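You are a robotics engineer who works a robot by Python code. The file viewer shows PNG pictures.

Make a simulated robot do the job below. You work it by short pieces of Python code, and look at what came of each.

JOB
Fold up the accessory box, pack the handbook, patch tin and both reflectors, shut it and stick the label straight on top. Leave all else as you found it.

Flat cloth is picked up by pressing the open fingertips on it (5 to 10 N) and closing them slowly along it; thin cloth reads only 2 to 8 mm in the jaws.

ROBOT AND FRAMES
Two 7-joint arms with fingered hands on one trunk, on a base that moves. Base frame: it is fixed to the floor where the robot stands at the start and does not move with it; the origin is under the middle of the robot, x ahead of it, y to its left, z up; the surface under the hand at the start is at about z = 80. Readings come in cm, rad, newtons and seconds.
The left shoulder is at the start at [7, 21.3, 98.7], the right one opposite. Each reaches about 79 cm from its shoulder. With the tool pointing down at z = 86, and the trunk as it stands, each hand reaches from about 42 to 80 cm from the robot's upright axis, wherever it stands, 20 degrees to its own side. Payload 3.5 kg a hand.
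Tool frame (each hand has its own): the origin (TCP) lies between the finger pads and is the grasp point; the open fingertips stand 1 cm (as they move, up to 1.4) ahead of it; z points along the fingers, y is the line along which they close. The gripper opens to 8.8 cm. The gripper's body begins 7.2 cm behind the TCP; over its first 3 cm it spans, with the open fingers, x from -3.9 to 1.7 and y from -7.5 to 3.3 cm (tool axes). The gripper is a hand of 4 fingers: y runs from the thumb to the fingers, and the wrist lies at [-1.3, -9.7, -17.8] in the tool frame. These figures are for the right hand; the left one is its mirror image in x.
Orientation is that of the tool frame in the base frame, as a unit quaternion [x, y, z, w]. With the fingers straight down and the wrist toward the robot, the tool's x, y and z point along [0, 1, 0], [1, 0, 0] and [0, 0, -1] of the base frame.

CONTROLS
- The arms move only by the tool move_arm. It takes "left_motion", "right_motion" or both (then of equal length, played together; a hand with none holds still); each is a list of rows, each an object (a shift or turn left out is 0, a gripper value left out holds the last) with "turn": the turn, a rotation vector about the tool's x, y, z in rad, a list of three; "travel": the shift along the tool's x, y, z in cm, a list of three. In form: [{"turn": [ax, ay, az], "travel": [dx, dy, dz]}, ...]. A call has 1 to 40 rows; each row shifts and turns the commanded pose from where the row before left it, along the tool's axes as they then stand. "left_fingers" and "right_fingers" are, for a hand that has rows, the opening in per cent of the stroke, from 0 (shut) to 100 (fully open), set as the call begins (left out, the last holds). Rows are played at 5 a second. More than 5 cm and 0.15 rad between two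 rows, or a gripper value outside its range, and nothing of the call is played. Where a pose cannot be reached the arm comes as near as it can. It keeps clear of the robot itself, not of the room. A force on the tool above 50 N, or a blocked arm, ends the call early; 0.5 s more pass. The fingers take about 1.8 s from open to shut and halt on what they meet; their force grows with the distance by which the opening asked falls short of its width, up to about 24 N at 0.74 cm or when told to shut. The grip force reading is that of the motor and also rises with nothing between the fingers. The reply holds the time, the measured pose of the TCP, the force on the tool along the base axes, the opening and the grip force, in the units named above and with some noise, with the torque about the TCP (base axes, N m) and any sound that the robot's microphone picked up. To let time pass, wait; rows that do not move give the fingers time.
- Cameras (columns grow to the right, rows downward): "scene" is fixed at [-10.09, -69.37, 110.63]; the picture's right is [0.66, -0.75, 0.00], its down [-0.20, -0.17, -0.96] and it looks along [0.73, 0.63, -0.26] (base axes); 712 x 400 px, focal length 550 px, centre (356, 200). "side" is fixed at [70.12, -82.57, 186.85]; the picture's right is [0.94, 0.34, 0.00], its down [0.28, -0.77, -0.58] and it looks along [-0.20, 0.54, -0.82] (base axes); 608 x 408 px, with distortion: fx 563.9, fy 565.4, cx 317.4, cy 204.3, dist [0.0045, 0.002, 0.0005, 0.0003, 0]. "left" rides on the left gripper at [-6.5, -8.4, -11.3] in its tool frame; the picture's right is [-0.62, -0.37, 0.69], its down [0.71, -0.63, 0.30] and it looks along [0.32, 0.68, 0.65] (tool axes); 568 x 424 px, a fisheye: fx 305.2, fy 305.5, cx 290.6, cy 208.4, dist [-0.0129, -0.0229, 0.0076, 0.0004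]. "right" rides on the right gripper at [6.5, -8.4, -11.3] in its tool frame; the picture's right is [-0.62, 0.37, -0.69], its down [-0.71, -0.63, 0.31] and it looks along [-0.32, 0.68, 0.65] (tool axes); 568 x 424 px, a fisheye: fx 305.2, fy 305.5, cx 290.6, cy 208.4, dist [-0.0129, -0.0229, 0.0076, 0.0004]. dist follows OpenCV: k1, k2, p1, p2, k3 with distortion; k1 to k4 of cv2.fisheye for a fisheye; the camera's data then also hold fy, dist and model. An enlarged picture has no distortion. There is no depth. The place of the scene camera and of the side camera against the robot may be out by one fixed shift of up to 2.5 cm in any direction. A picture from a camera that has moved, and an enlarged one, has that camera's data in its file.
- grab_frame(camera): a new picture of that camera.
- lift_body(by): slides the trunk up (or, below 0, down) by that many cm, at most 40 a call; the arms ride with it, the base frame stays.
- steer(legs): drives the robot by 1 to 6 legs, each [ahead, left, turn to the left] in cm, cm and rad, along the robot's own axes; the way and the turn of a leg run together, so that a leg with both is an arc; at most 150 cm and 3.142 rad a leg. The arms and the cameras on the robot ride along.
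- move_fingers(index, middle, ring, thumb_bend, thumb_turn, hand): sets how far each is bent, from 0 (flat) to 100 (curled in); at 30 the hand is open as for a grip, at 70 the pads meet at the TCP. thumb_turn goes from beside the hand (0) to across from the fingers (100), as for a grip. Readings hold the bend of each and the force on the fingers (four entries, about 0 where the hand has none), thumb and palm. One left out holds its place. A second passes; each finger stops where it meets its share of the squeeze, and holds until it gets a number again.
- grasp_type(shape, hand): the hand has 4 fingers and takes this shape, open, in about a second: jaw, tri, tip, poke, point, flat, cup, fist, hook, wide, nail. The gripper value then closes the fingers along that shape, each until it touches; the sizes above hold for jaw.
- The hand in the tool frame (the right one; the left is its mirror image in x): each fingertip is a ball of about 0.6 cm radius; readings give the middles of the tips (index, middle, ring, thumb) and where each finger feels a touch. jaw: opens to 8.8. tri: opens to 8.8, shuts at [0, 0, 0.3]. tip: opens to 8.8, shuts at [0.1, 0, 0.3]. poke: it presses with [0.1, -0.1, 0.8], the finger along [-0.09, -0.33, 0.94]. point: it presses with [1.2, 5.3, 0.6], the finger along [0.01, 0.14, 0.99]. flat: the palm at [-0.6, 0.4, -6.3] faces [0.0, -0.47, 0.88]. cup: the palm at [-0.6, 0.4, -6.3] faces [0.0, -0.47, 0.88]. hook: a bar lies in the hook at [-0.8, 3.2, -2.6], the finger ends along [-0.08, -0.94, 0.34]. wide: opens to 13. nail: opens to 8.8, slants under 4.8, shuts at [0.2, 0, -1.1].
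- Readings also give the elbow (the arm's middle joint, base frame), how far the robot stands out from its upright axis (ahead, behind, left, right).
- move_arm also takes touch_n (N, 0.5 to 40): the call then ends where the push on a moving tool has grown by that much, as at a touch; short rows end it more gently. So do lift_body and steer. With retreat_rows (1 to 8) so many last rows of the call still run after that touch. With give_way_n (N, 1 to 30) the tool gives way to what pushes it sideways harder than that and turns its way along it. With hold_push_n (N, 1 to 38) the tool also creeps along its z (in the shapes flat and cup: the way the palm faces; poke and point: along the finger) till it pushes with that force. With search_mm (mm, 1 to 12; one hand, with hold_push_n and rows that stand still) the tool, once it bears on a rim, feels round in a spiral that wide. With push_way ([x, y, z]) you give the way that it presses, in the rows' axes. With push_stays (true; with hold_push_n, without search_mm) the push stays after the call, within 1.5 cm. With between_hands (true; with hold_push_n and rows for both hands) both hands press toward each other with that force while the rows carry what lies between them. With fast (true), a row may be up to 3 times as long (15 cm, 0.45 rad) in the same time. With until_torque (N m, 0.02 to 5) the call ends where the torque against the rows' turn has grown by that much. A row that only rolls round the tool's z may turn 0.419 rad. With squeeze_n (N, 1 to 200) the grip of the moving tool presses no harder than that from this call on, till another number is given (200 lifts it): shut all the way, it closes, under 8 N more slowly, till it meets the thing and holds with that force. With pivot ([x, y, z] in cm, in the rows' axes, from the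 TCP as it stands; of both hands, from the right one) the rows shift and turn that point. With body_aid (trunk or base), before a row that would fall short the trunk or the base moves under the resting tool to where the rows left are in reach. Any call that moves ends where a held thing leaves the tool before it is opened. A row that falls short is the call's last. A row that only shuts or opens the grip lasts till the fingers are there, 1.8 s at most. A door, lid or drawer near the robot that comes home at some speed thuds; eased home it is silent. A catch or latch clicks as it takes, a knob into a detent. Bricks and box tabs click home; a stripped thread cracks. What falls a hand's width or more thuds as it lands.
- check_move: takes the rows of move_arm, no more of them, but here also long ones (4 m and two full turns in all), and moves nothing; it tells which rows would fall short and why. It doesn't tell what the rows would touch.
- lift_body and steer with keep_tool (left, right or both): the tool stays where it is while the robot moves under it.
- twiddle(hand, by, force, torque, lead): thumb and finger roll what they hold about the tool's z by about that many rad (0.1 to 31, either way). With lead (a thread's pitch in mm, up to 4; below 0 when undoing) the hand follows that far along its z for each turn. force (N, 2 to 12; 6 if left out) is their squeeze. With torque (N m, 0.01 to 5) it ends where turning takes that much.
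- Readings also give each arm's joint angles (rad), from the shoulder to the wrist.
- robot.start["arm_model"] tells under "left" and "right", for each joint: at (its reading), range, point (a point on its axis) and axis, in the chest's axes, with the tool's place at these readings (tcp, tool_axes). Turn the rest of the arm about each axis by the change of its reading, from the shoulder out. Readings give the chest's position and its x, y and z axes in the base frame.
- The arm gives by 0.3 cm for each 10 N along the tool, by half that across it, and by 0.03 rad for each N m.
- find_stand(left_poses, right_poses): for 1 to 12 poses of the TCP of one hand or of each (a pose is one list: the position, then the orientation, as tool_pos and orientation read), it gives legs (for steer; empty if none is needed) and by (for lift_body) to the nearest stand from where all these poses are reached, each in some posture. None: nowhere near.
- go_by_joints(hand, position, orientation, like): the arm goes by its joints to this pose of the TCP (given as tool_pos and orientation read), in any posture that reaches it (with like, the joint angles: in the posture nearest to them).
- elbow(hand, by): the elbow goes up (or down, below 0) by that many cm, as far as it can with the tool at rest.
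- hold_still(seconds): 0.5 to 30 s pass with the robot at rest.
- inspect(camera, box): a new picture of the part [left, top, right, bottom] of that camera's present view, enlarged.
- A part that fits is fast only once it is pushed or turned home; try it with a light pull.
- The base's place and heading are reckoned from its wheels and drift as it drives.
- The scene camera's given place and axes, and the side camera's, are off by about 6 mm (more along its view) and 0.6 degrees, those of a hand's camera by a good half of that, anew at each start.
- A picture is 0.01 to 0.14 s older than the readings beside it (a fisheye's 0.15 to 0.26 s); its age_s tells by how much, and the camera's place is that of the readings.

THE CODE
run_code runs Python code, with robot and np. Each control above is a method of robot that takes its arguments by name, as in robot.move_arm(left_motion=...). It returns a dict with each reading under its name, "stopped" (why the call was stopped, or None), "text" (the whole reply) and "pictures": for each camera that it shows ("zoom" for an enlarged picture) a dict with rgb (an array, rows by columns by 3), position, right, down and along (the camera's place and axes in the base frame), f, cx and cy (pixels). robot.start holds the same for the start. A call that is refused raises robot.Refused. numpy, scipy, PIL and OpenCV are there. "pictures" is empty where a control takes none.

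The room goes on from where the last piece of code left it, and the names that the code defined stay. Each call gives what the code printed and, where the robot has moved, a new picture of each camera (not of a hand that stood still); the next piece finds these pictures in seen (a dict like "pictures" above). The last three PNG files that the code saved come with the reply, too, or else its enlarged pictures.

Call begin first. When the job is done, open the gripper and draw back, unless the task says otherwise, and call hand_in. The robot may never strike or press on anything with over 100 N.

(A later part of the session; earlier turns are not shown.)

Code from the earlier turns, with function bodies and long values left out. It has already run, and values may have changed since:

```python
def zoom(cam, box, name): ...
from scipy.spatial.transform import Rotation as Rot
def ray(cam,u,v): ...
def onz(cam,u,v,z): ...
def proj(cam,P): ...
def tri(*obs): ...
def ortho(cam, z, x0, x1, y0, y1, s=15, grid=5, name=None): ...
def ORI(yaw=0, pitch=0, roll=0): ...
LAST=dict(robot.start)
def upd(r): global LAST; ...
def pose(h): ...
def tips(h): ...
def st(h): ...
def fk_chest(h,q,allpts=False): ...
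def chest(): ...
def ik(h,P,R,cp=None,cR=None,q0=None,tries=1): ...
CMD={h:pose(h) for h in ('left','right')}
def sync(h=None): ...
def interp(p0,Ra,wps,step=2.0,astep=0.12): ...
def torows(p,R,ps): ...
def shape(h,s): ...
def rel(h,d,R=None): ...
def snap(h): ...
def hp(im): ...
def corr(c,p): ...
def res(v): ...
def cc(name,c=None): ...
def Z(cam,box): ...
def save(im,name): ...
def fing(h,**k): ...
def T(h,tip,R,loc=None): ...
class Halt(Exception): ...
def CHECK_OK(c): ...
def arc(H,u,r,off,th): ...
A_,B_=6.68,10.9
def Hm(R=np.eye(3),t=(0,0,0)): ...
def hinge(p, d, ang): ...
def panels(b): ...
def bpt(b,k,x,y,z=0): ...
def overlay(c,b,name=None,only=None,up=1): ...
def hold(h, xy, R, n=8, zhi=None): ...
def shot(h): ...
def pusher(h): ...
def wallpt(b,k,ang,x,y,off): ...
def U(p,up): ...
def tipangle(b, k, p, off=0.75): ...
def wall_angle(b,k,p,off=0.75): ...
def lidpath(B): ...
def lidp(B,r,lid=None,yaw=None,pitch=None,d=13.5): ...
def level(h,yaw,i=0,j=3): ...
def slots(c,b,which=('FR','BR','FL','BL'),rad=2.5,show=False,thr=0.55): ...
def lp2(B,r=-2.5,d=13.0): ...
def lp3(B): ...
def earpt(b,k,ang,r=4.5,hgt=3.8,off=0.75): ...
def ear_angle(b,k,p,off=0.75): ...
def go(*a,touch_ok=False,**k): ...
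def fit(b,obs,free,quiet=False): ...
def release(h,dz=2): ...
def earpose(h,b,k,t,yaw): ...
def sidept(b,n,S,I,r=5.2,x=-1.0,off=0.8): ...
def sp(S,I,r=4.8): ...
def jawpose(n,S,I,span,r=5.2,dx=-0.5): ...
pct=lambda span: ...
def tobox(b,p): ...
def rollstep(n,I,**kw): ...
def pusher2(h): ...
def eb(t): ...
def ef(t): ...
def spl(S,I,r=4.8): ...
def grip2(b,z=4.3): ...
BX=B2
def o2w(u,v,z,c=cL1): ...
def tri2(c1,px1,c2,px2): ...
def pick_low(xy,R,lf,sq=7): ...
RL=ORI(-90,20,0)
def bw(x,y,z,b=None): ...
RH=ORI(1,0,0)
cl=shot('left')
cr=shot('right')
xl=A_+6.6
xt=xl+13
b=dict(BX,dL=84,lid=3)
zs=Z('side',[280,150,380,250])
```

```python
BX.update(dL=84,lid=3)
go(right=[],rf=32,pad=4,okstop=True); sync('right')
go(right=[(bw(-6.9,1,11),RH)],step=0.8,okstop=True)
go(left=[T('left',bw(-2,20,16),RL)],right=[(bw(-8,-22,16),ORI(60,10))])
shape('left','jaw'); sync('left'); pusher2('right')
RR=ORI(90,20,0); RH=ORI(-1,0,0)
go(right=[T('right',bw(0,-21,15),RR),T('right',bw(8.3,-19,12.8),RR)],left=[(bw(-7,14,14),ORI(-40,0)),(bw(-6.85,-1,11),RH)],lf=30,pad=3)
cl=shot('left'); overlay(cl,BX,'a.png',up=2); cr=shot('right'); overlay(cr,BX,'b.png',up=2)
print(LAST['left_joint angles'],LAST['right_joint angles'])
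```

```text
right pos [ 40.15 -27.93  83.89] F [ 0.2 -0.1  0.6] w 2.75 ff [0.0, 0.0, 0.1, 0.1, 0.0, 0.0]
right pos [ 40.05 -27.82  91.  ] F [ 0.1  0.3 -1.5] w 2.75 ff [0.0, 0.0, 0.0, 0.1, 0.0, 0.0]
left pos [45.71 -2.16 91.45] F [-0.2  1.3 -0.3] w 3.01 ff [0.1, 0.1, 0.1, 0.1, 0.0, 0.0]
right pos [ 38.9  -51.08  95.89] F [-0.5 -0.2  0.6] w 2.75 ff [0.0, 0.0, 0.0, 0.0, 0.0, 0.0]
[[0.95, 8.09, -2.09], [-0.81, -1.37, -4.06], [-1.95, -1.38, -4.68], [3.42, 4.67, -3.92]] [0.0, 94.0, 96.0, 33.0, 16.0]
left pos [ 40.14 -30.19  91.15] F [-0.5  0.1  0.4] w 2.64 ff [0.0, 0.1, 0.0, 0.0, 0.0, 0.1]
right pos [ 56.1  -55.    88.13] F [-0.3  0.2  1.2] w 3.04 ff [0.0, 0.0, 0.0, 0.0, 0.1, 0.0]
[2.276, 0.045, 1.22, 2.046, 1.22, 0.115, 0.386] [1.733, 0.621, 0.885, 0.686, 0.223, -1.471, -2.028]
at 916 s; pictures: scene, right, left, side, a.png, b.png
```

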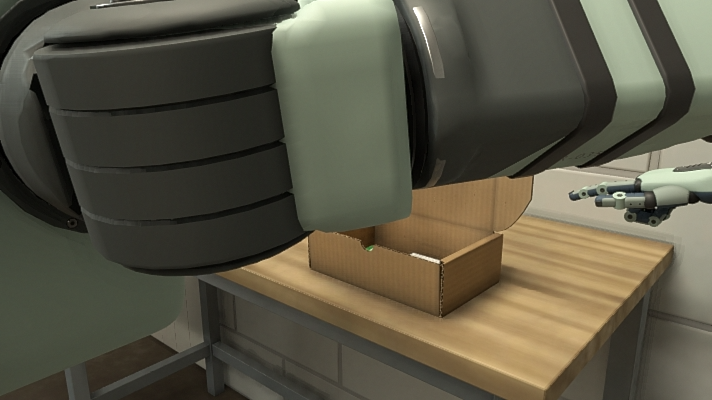

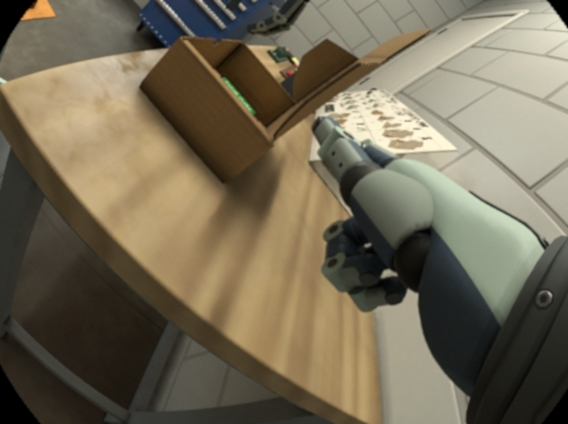

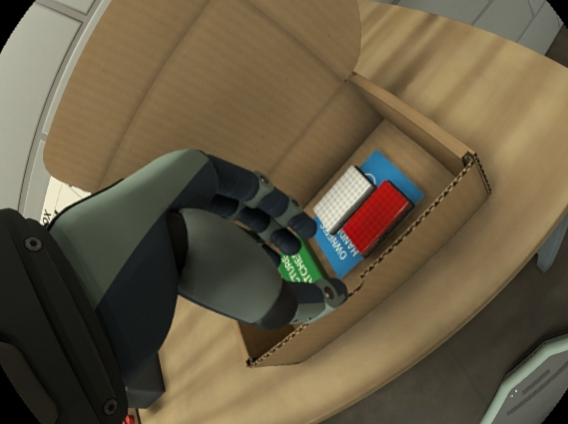

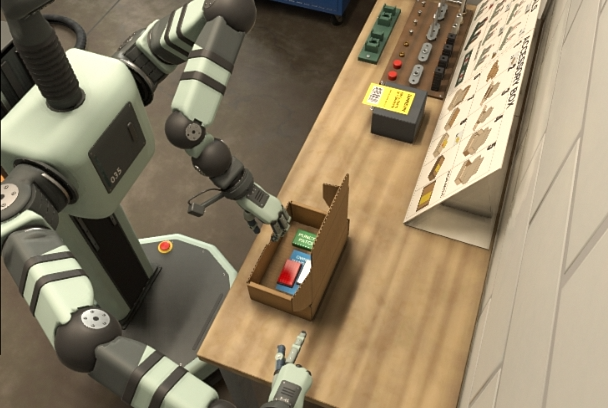

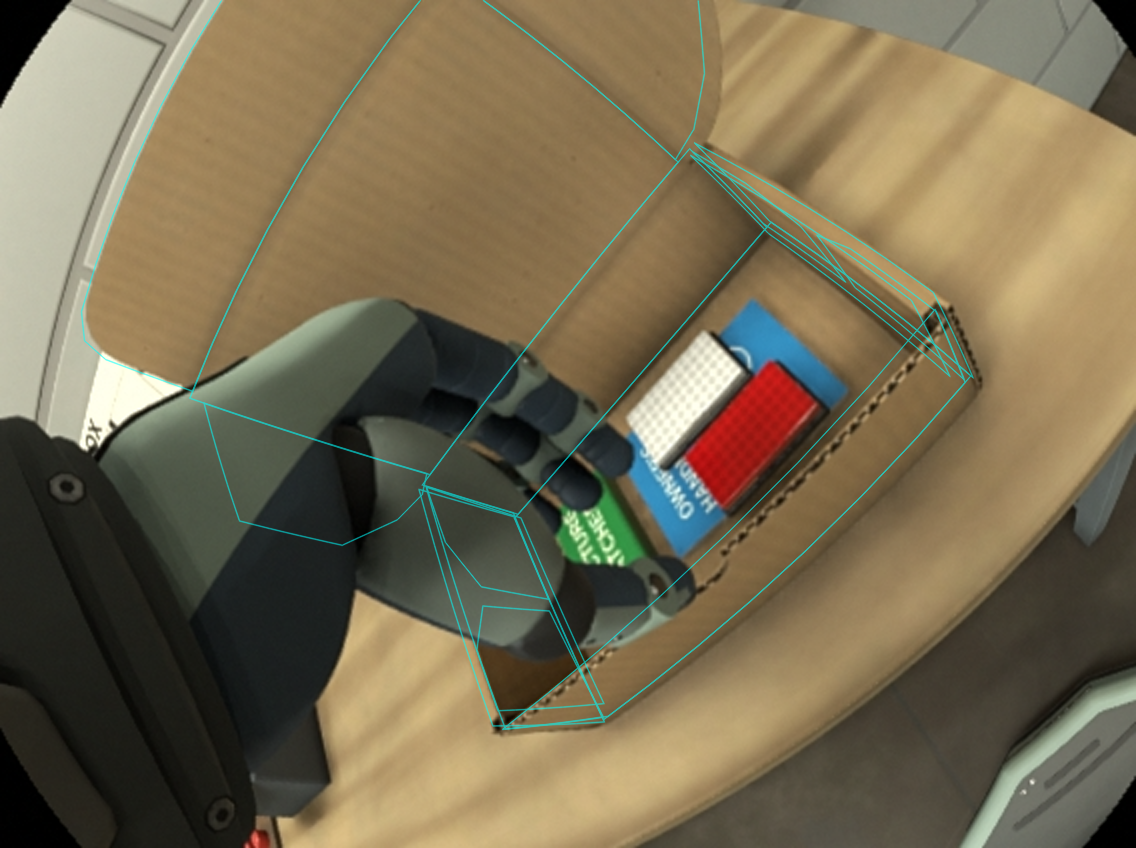

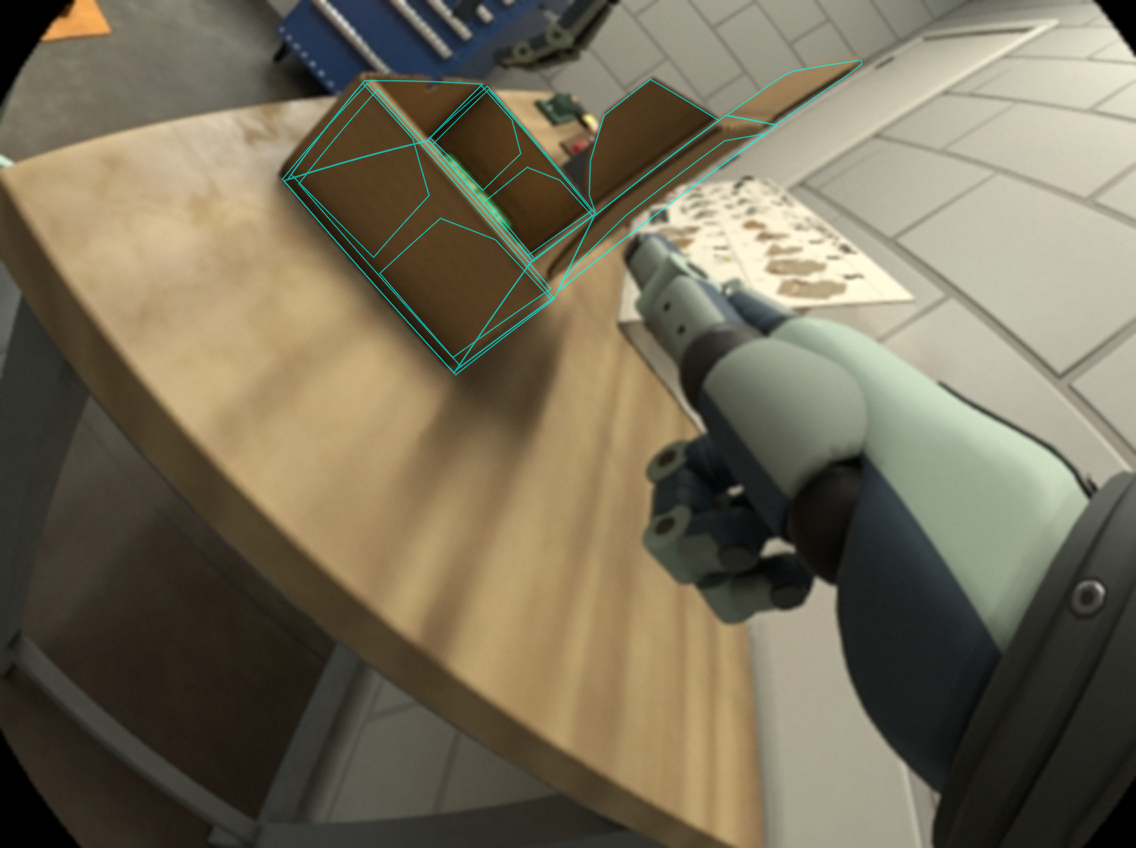

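```python
BX.update(x=46.8,yaw=-0.6)
go(left=[(bw(-6.9,-1,8),RH)],step=1.5,quiet=True)
go(left=[(bw(-6.9,-1,4.3),RH)],step=0.5,touch_n=2)
go(left=[],lf=0,pad=6,squeeze_n=16)
for i in range(2): go(left=[],pad=6,hold_push_n=7,push_stays=True)
go(right=[T('right',bw(7.6,-14.2,12.9),RR)],step=0.5,touch_n=2)
print(tobox(BX,tips('right')[0]))
go(right=[T('right',bw(6.3,-14.2,12.9),RR),T('right',bw(4.3,-13.9,12.9),RR),T('right',bw(2.9,-12.6,12.9),RR)],step=0.4)
print(tobox(BX,tips('right')[0]))
go(right=[T('right',bw(2.1,-11.7,13.0),RR),T('right',bw(2.0,-10.5,13.1),RR)],step=0.3)
print(tobox(BX,tips('right')[0]))
zs=Z('side',[230,170,390,330]); overlay(zs,dict(BX,dR=90,lid=10),'b.png')
```

```text
left pos [ 40.09 -29.95  84.2 ] F [0.5 0.7 0.2] w 2.64 ff [0.0, 0.0, 0.0, 0.0, 0.0, 0.0]
left pos [ 40.07 -29.91  84.18] F [ 0.2  1.  -0.2] w 0.0 ff [8.0, 5.0, 2.1, 0.1, 15.0, 0.0]
left pos [ 39.99 -29.96  84.18] F [-0.5  0.1  6. ] w 0.0 ff [8.1, 6.3, 2.3, 0.0, 16.8, 0.1]
left pos [ 40.1  -30.    84.22] F [-0.4 -0.9  7.8] w 0.0 ff [7.1, 7.7, 2.3, 0.0, 17.0, 0.1]
right pos [ 55.01 -50.13  88.34] F [-0.1 -0.2 -0.5] w 3.04 ff [0.1, 0.0, 0.1, 0.0, 0.0, 0.0]
[  7.45 -14.15  12.9 ]
right pos [ 50.52 -48.6   88.3 ] F [ 2.2 -2.  -0.3] w 3.35 ff [2.3, 0.0, 0.0, 0.1, 0.1, 0.0]
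[  3.28 -12.47  13.41]
right pos [ 49.56 -46.4   88.53] F [-0.1 -1.3 -0.1] w 3.25 ff [1.4, 0.1, 0.0, 0.0, 0.0, 0.0]
[  2.1  -10.3   13.57]
at 934 s; pictures: scene, right, left, side, b.png
```

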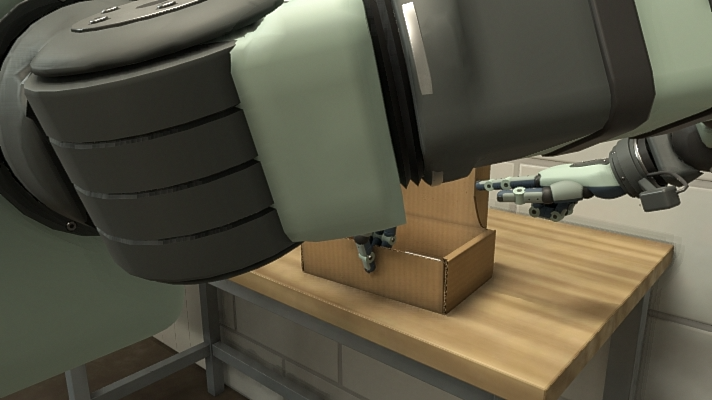

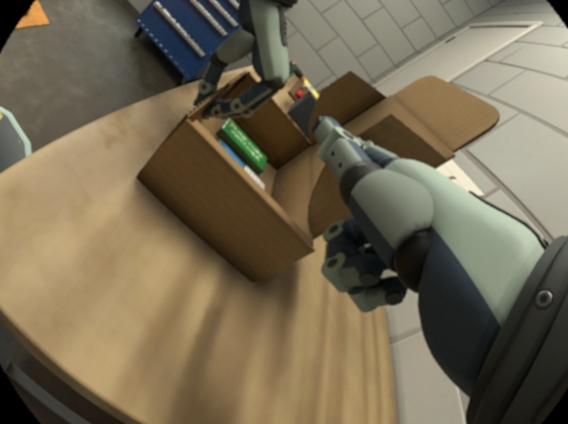

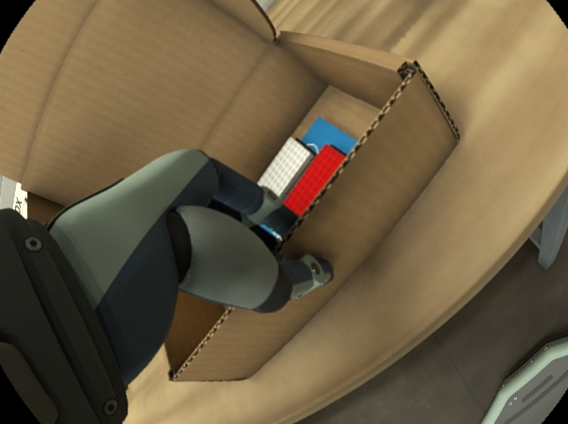

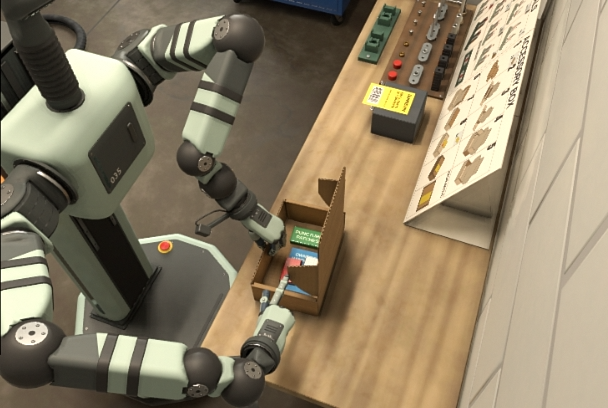

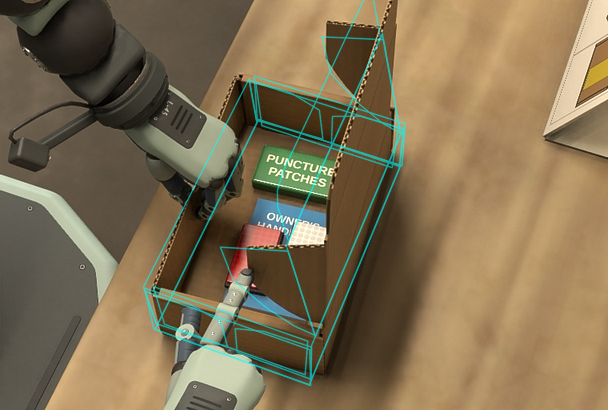

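```python
cl=shot('left'); cr=shot('right')
obs=[(zs,'F',(-A_-6.5,10.55),(238,76)),(zs,'F',(-A_-6.5,-10.55),(156,290)),(zs,'base',(A_,-B_,-.15),(324,375)),(zs,'dR',(xl+10.3,-15.4),(249,246)),(zs,'dL',(xl+10.3,15.4),(327,22)),(zs,'dL',(xl+5.7,15.4),(327,63)),
(cl,'F',(-A_-6.5,10.55),(171,377)),(cl,'F',(-A_-6.5,-10.55),(413,64)),(cr,'base',(A_,-B_,-.15),(261,282)),(cr,'base',(-A_,-B_,-.15),(138,177)),(cr,'dR',(xl+10.3,-15.4),(391,114))]
b1=fit(dict(BX,dR=80),obs,['x','y','yaw','F','lid','dL','dR'])
overlay(cr,b1,'a.png',up=2); overlay(zs,b1,'b.png')
print(tobox(b1,tips('right')[0]),LAST['left_contact_force'])
```

```text
{'x': 46.7, 'y': -28.41, 'yaw': 5.17, 'F': 87.36, 'lid': 1.73, 'dL': 85.39, 'dR': 85.15} res [-0.8  0.4  0.1  1.7  2.  -0.4  2.1  1.5 -0.   3.2  0.7 -3.   4.2 -1.4
 -1.1  2.7 -6.8 -0.4 -0.1  0.9 -1.9 -0.6]
[  1.1  -11.06  13.57] [-0.7, 0.7, 7.9]
at 934 s; pictures: a.png, b.png
```

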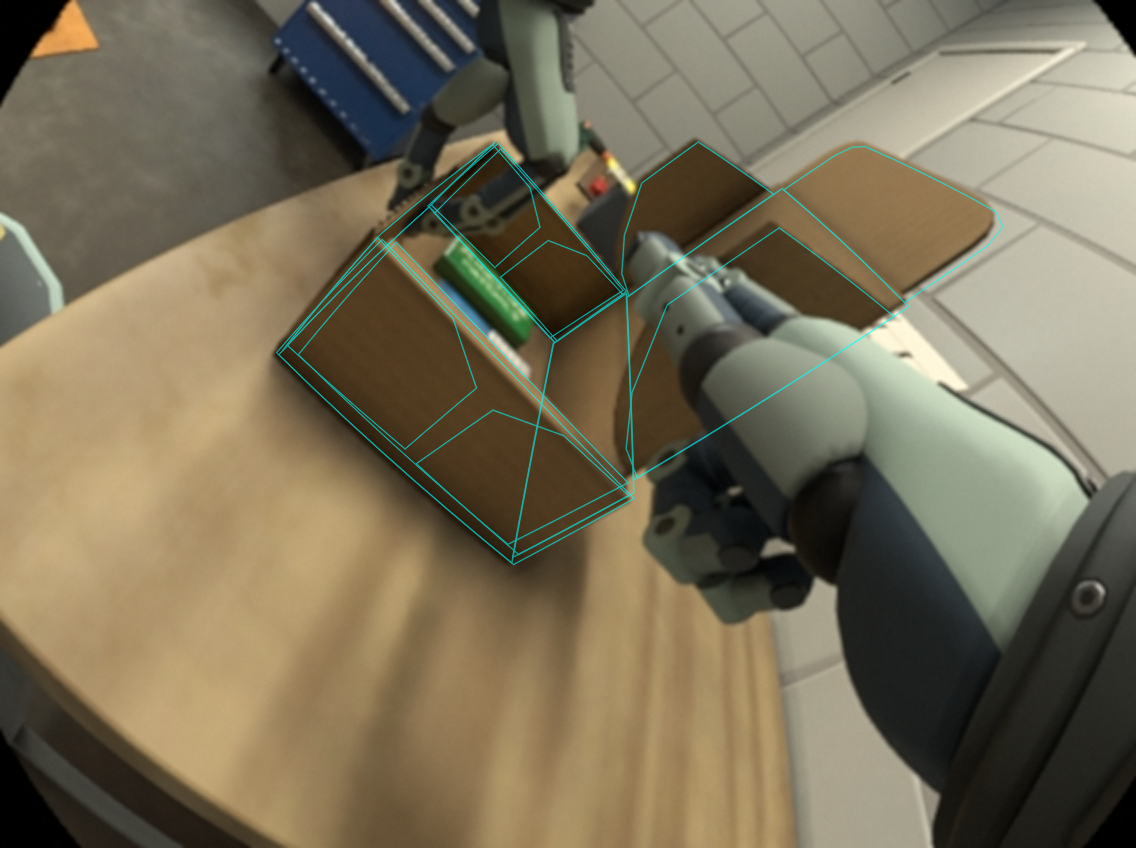

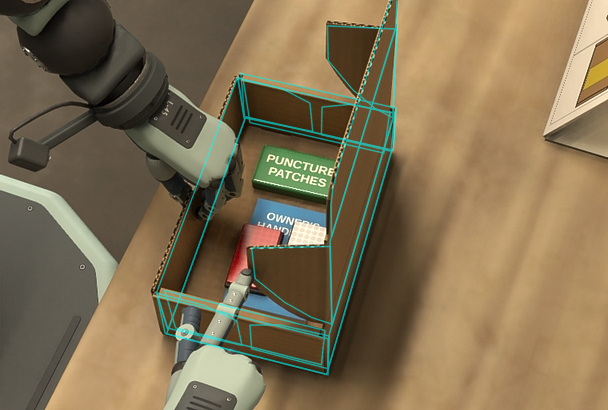

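```python
BX=dict(b1)
RR=ORI(95,20,0); sync('right')
go(right=[T('right',bw(1.9,-13.0,13.3),RR),T('right',bw(2.9,-12.6,13.0),RR)],step=0.5,astep=0.03,quiet=True)
go(left=[],pad=5,hold_push_n=13,push_stays=True)
go(right=[T('right',bw(2.6,-10.4,13.0),RR),T('right',bw(2.9,-9.2,13.0),RR),T('right',bw(3.35,-8.2,13.0),RR)],step=0.45)
print(tobox(BX,tips('right')[0]))
zs=Z('side',[230,170,390,330]); overlay(zs,dict(BX,dR=121),'b.png')
```

```text
left pos [ 39.99 -30.01  83.95] F [-0.6 -2.5 11.7] w 0.04 ff [6.5, 9.8, 1.9, 0.0, 17.7, 0.0]
right pos [ 52.34 -43.07  88.38] F [-0.8 -1.5  0.4] w 3.34 ff [2.0, 0.0, 0.1, 0.0, 0.1, 0.0]
[ 3.67 -8.05 13.56]
at 941 s; pictures: scene, right, side, b.png
```

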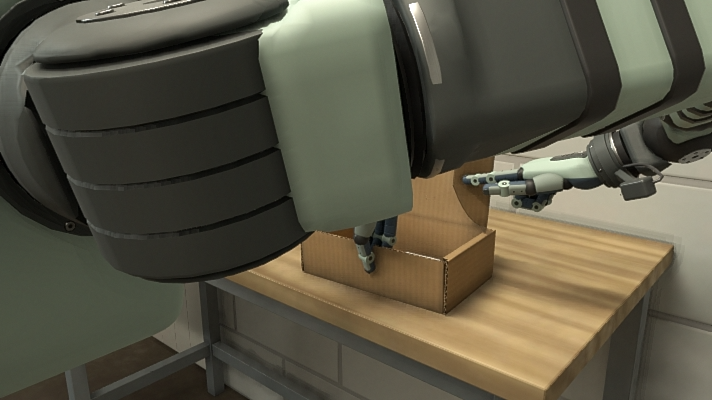

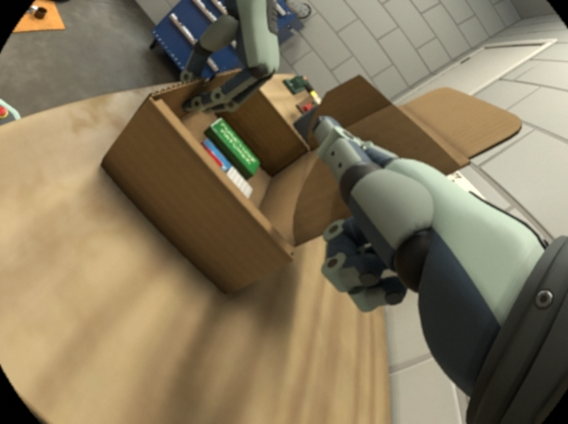

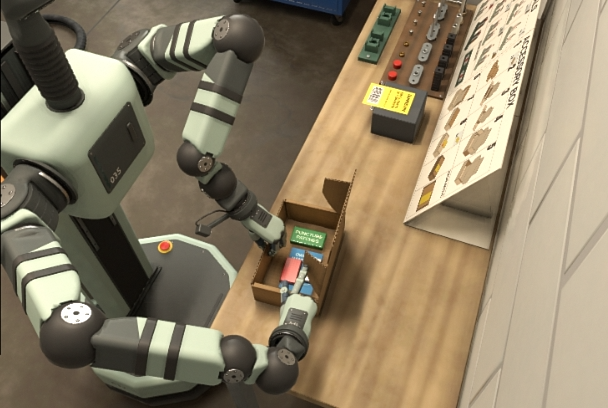

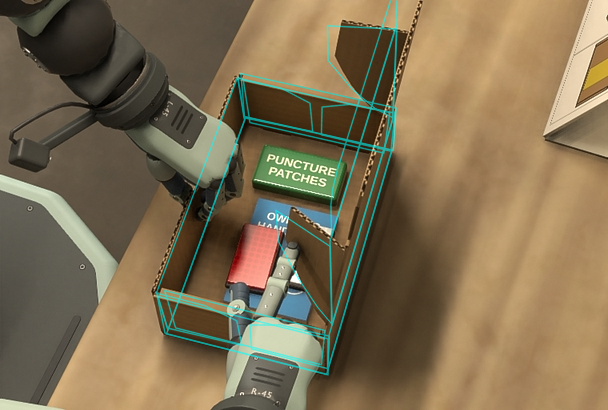

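```python
go(right=[T('right',bw(2.8,-9.6,13.0),RR),T('right',bw(2.3,-14,13.0),RR)],step=0.5,pad=3)
zs=Z('side',[260,160,380,320]); overlay(zs,dict(BX,dR=85,lid=-1),'b.png'); cr=shot('right'); overlay(cr,dict(BX,dR=85,lid=-1),'a.png',up=2)
```

```text
right pos [ 51.81 -48.76  88.12] F [-0.8 -0.3  0.3] w 2.96 ff [0.0, 0.1, 0.0, 0.0, 0.1, 0.1]
at 944 s; pictures: scene, right, side, b.png, a.png
```

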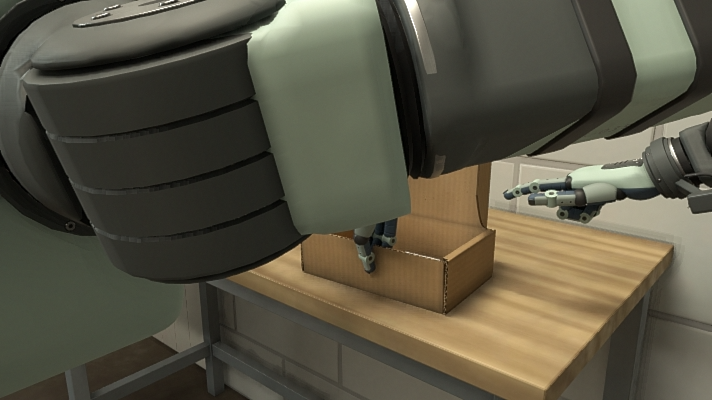

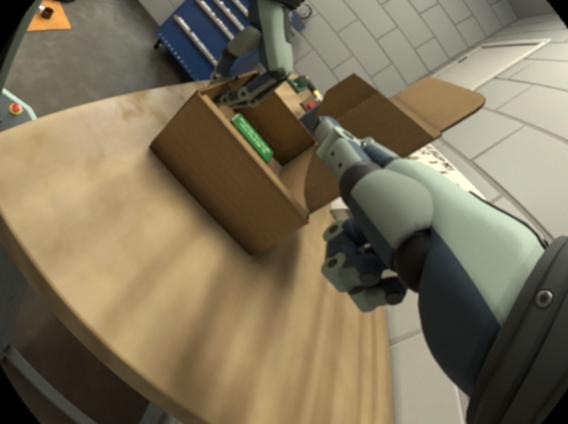

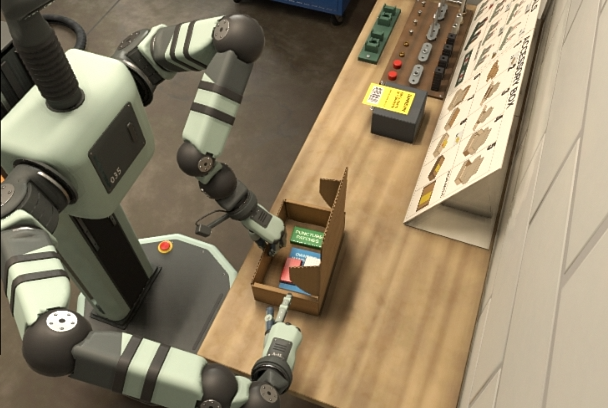

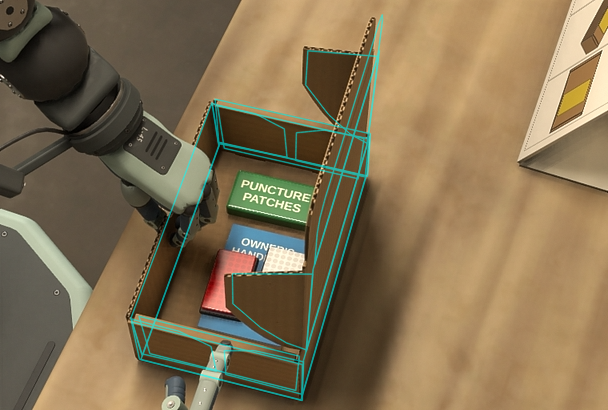

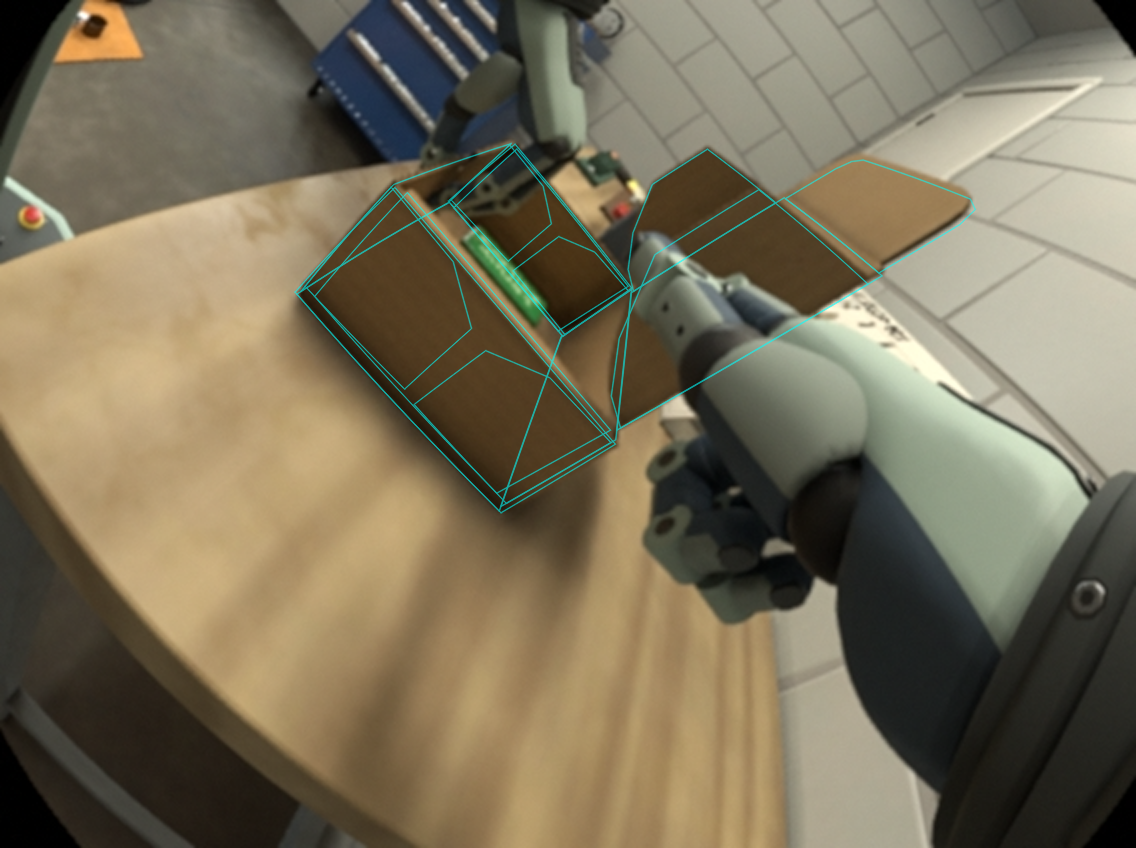

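```python
BX.update(dR=86,lid=0.5)
go(left=[],lf=32,pad=4,okstop=True); sync('left')
go(left=[(bw(-6.9,-1,11),RH)],step=0.8,okstop=True)
go(left=[(bw(-8,14,15),ORI(-40,0)),((50,-4,97),ORI(-80,25))],right=[T('right',bw(0,-21,16),RR),((46,-56,104),ORI(45,10))])
shape('right','jaw')
r=upd(robot.steer(legs=[[-10,0,0]])); upd(robot.hold_still(seconds=0.7)); sync(); print(LAST['robot x, y, heading'],r['stopped'],pose('left')[0],pose('right')[0])
go(right=[((38,-40,111),ORI(20,15)),(bw(1,0.5,31),ORI(5,15))],rf=35,pad=3)
cl=shot('left'); overlay(cl,BX,'a.png',up=2); cr=shot('right'); overlay(cr,BX,'b.png',up=2)
zs=Z('side',[230,150,390,330]); overlay(zs,BX,'c.png')
print(LAST['left_joint angles'],LAST['right_joint angles'])
```

```text
left pos [ 39.92 -29.87  83.36] F [0.1 0.2 0.5] w 2.78 ff [0.0, 0.1, 0.1, 0.1, 0.0, 0.0]
  !! off left 0.61 0.009 [-0.07  0.14 -0.59]
left pos [ 40.06 -30.15  91.  ] F [0.  0.7 0.4] w 2.78 ff [0.0, 0.0, 0.0, 0.0, 0.1, 0.1]
left pos [50.35 -4.14 97.02] F [ 0.3 -0.4  0.2] w 2.78 ff [0.0, 0.0, 0.0, 0.1, 0.0, 0.0]
right pos [ 46.06 -56.   103.81] F [-0.1 -0.2  0. ] w 2.99 ff [0.0, 0.0, 0.0, 0.1, 0.0, 0.0]
[-13.36, -28.42, -0.002] None [40.64 -4.44 97.04] [ 36.21 -56.1  103.73]
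right pos [ 47.46 -27.83 110.93] F [0.  0.1 0.5] w 3.16 ff [0.1, 0.0, 0.1, 0.1, 0.0, 0.0]
[2.082, 0.991, 0.981, 1.36, 0.422, -1.098, -1.899] [2.484, 0.026, 1.026, 1.306, 0.974, -0.157, -0.297]
at 961 s; pictures: scene, right, left, side, a.png, b.png, c.png
```

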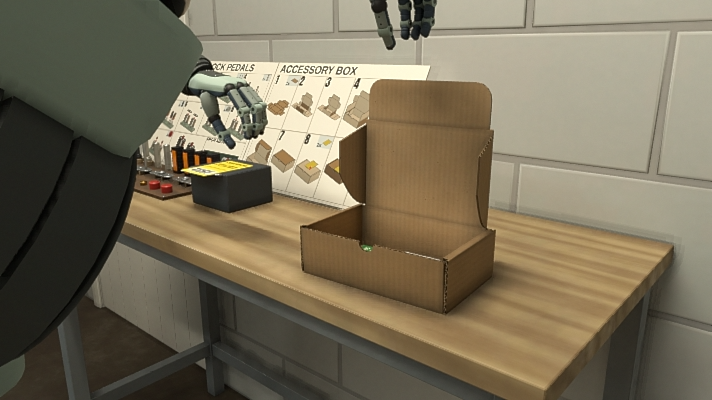

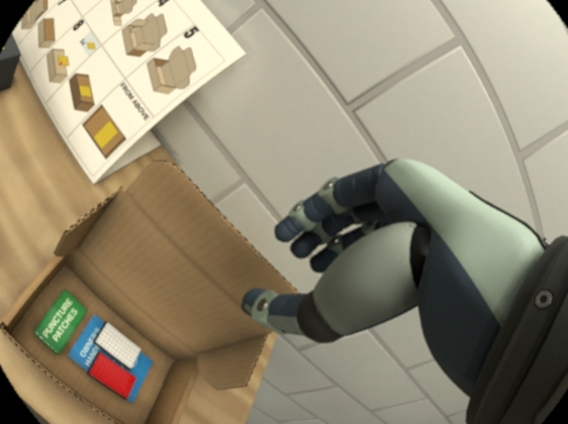

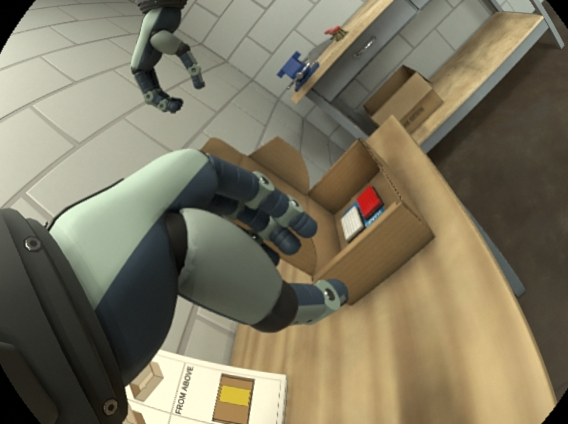

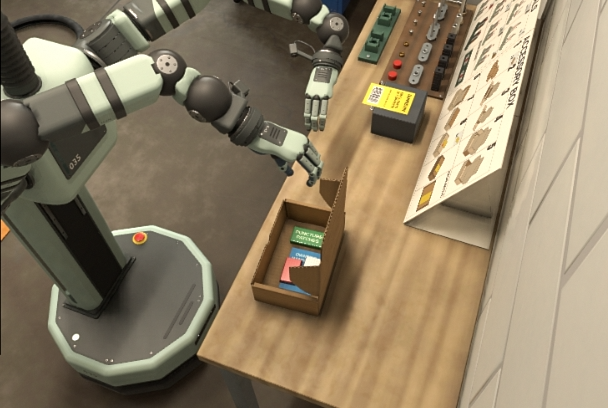

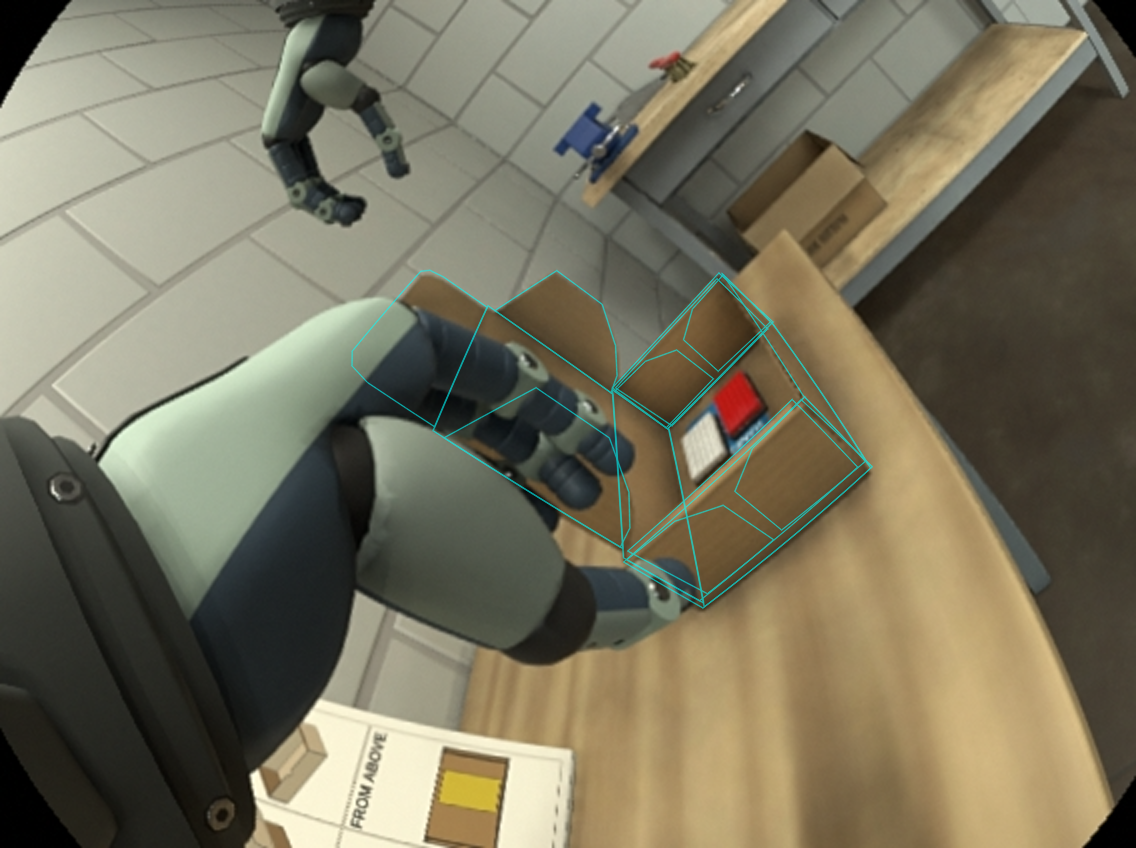

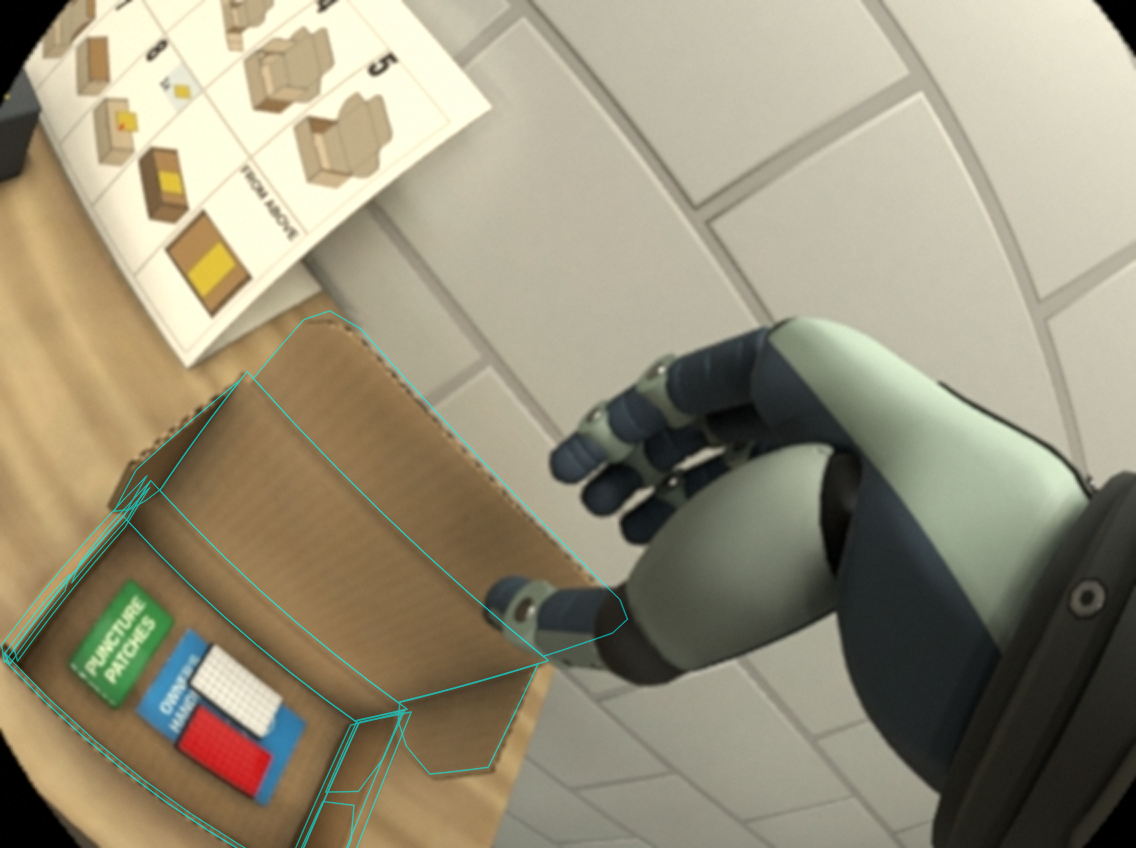

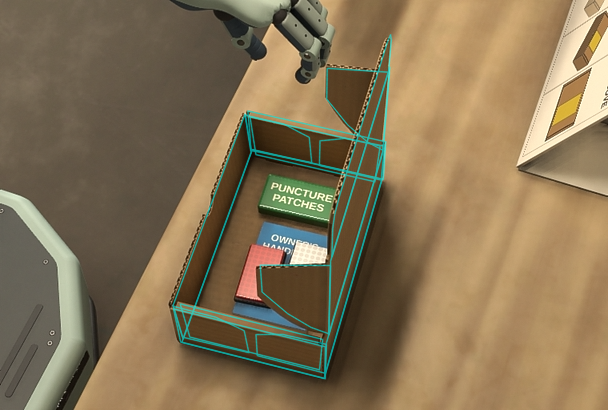

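```python
def prof(lam,s,tau=0,a=0,off=0):
    # point in the box's x,z plane; off>0 = outside
    l=np.radians(lam); th=np.radians(lam+tau)
    p=np.array([6.78,6.75])+s*np.array([-np.sin(l),np.cos(l)])+a*np.array([-np.sin(th),np.cos(th)])
    n=np.array([np.cos(th),np.sin(th)]) if a else np.array([np.cos(l),np.sin(l)])
    return p+off*n
def tpose(lam,tau,p,a=4.1,y=0.3):
    q=prof(lam,13,tau,a); R=ORI(BX['yaw'],p)
    return T('right',bw(q[0],y,q[1]),R,loc=(0,0,0.3))
KP=[(0,0,10),(0,10,25),(0,22,37),(1,35,47),(3,50,57),(6,65,66),(9,80,75),(11,92,82),(12,101,87)]
def chk(h,W,start=None,step=2.5):
    st=start or CMD[h]; PS=interp(*st,W,step,0.14); rows=torows(*CMD[h],PS)
    return robot.check_move(**{h+'_motion':rows[:40]})['text'][:420],len(rows)
print(chk('right',[tpose(*k) for k in KP]))
q=prof(0,13,0,4.1)
go(right=[(bw(6.4,0.3,28),ORI(BX['yaw'],10))],step=1.5)
go(right=[tpose(*KP[0])],step=0.4,touch_n=1.5)
go(right=[],rf=0,pad=6,squeeze_n=18)
zn=Z('scene',[290,20,540,330]); overlay(zn,BX,'a.png')
```

```text
('every row is in reach\nright fingertips at the last pose, as now bent (base frame): [[47.0, -27.6, 100.1], [47.1, -29.0, 100.2], [47.0, -30.4, 100.2], [46.7, -28.1, 95.8]]', 18)
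right pos [ 52.92 -27.63 108.14] F [-0.7 -0.5  0.5] w 3.16 ff [0.1, 0.0, 0.0, 0.0, 0.0, 0.0]
right pos [ 53.37 -27.54 104.25] F [-1.1  0.2 -1. ] w 3.16 ff [0.0, 0.0, 0.0, 0.0, 0.0, 0.0]
right pos [ 53.38 -27.55 104.24] F [-0.3 -0.6  1. ] w 0.0 ff [10.9, 3.4, 2.2, 0.0, 16.5, 0.1]
at 968 s; pictures: scene, right, side, a.png
```

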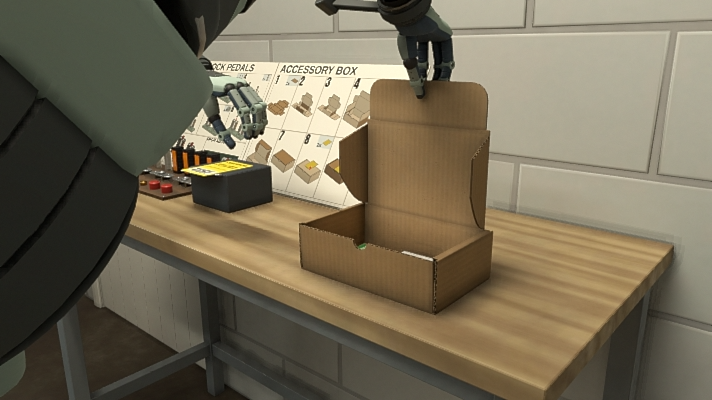

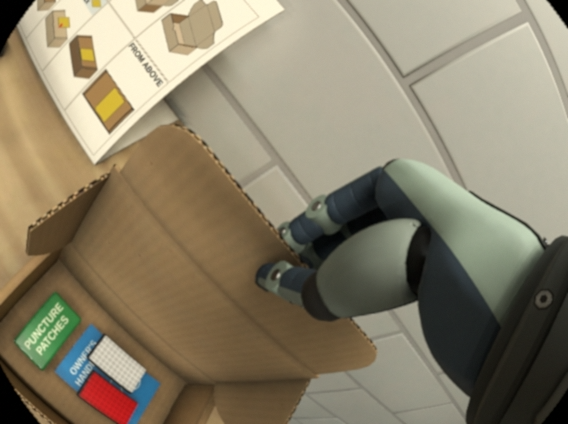

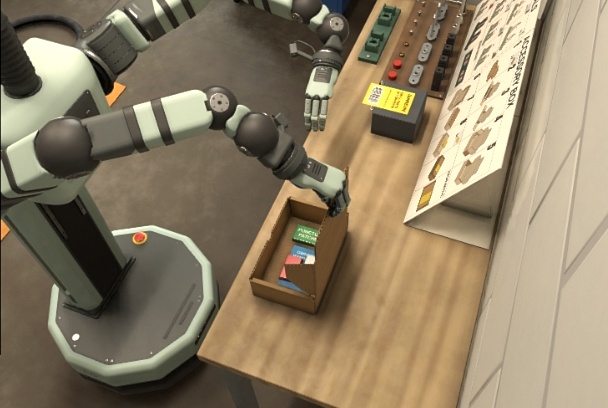

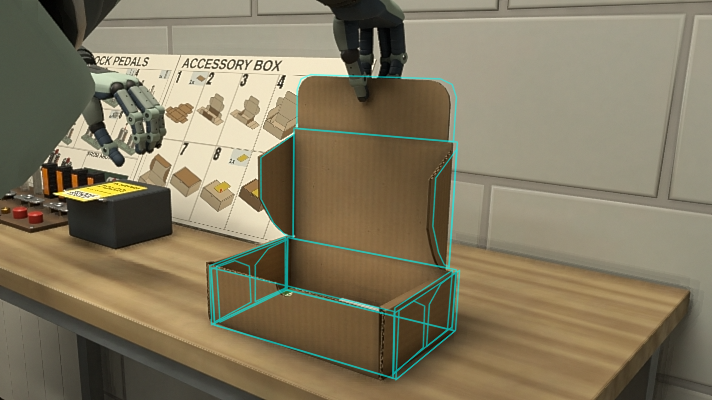

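```python
zs=Z('side',[230,150,390,330]); overlay(zs,dict(BX,yaw=1),'c.png')
obs=[(zn,'F',(-A_-6.5,10.55),(207,263)),(zn,'F',(-A_-6.5,-10.55),(382,308)),(zn,'base',(-A_,-B_,-.15),(386,379)),(zn,'base',(A_,-B_,-.15),(453,333)),(zn,'base',(-A_,10.55,-.15),(210,325))]
b1=fit(BX,obs,['x','y','yaw'])
overlay(zs,b1,'c.png'); cr=shot('right'); overlay(cr,b1,'b.png',up=2)
print(tobox(b1,tips('right')[0]),tobox(b1,tips('right')[3]))
```

```text
{'x': 46.68, 'y': -27.86, 'yaw': 2.79} res [ 0.7  1.7  1.   2.4 -0.5  0.5 -2.7 -0.6  1.4 -2.3]
[ 6.96  0.54 23.88] [ 6.05  0.02 23.74]
at 968 s; pictures: c.png, b.png
```

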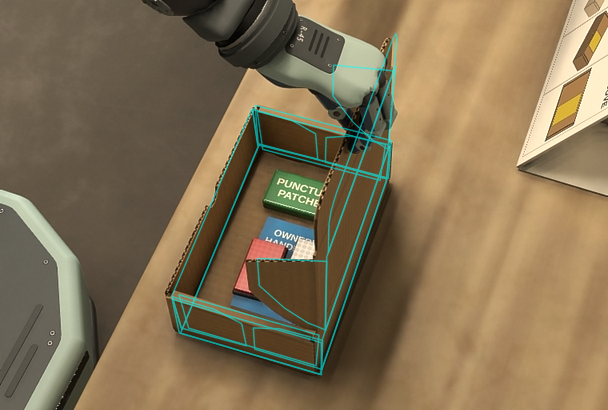

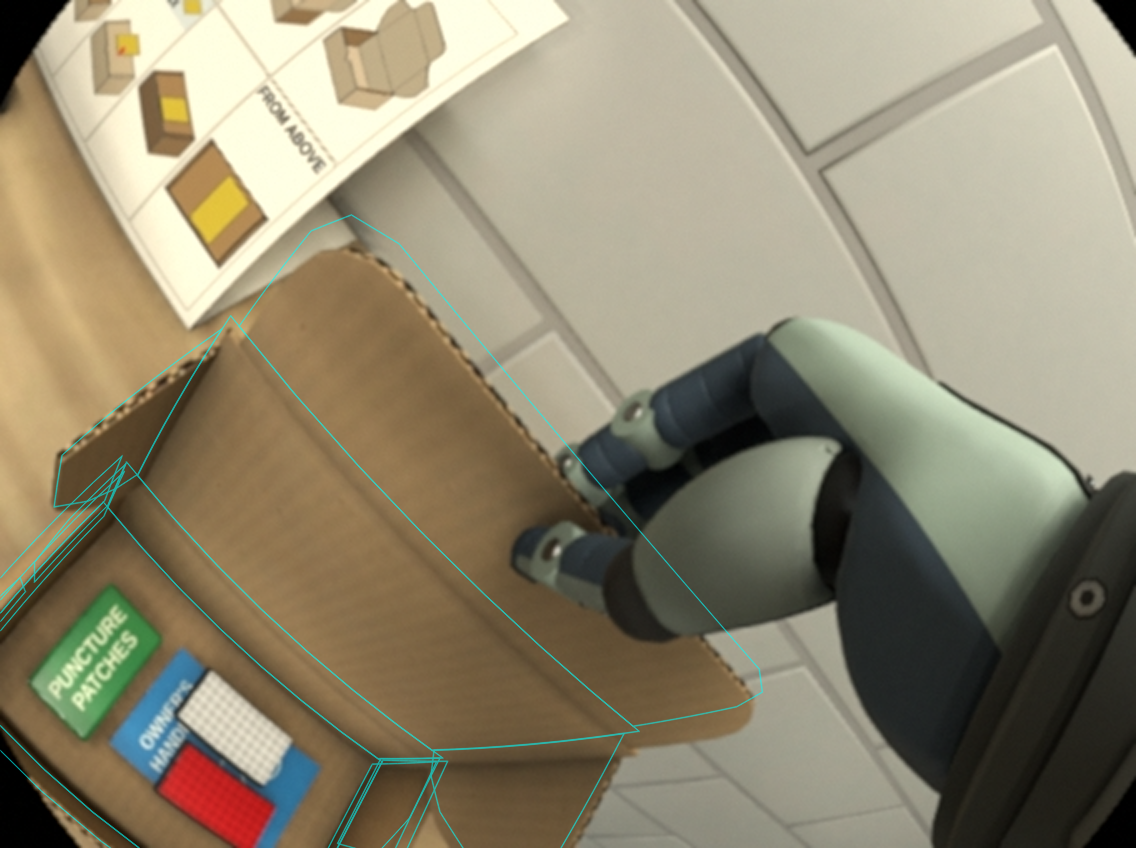

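```python
obs+= [(zs,'F',(-A_-6.5,10.55),(252,108)),(zs,'F',(-A_-6.5,-10.55),(166,293)),(zs,'base',(A_,-B_,-.15),(318,374)),(zs,'dR',(xl+10.3,-15.4),(247,259))]*2
b1=fit(BX,obs,['x','y','yaw','lid']); BX=b1
P0,Rg=pose('right'); y0=tobox(BX,P0)[1]; print(tobox(BX,P0))
def tpose(lam,tau,p,a=4.05):
    q=prof(lam,13,tau,a); ax=Rot.from_euler('z',BX['yaw'],degrees=True).apply([0,-1,0])
    R=Rot.from_rotvec(ax*np.radians(p-10)).as_matrix()@Rg
    return T('right',bw(q[0],y0,q[1]),R,loc=(0,0,0.3))
print(tpose(0,0,10)[0]-P0)
for k in KP[1:5]:
    go(right=[tpose(*k)],step=0.35,astep=0.05)
zs=Z('side',[230,150,390,330]); b=dict(BX,lid=4,T=50); overlay(zs,b,'c.png'); zn=Z('scene',[290,20,540,330]); overlay(zn,b,'a.png'); cl=shot('left'); overlay(cl,b,'b.png',up=2)
```

```text
{'x': 46.54, 'y': -27.93, 'yaw': 2.24, 'lid': 3.84} res [ 0.4  1.8 -0.4  3.2 -1.9  1.5 -2.6  0.4  1.2 -2.2 -0.6 -0.2  2.8  1.7
 -1.3  1.1 -0.  -0.9 -0.6 -0.2  2.8  1.7 -1.3  1.1 -0.  -0.9]
[ 6.85  0.11 24.09]
[-0.12 -0.01 -0.14]
right pos [ 52.56 -27.61 104.11] F [-0.4 -0.6  1.7] w 0.0 ff [11.8, 4.2, 2.9, 0.0, 19.2, 0.0]
right pos [ 51.57 -27.55 104.04] F [-1.9  1.5  3.3] w 0.0 ff [13.6, 3.3, 3.7, 0.1, 20.8, 0.0]
right pos [ 50.36 -27.55 103.78] F [-3.3  1.9  7.6] w 0.05 ff [13.4, 4.2, 3.5, 0.1, 20.6, 0.0]
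  !! off right 0.58 0.004 [-0.13  0.12  0.55]
right pos [ 49.05 -27.7  103.  ] F [-3.4 -0.1 11.3] w 0.02 ff [13.1, 4.8, 4.6, 0.0, 18.9, 0.0]
  !! off right 0.67 0.006 [-0.1   0.02  0.67]
at 974 s; pictures: scene, right, side, c.png, a.png, b.png
```

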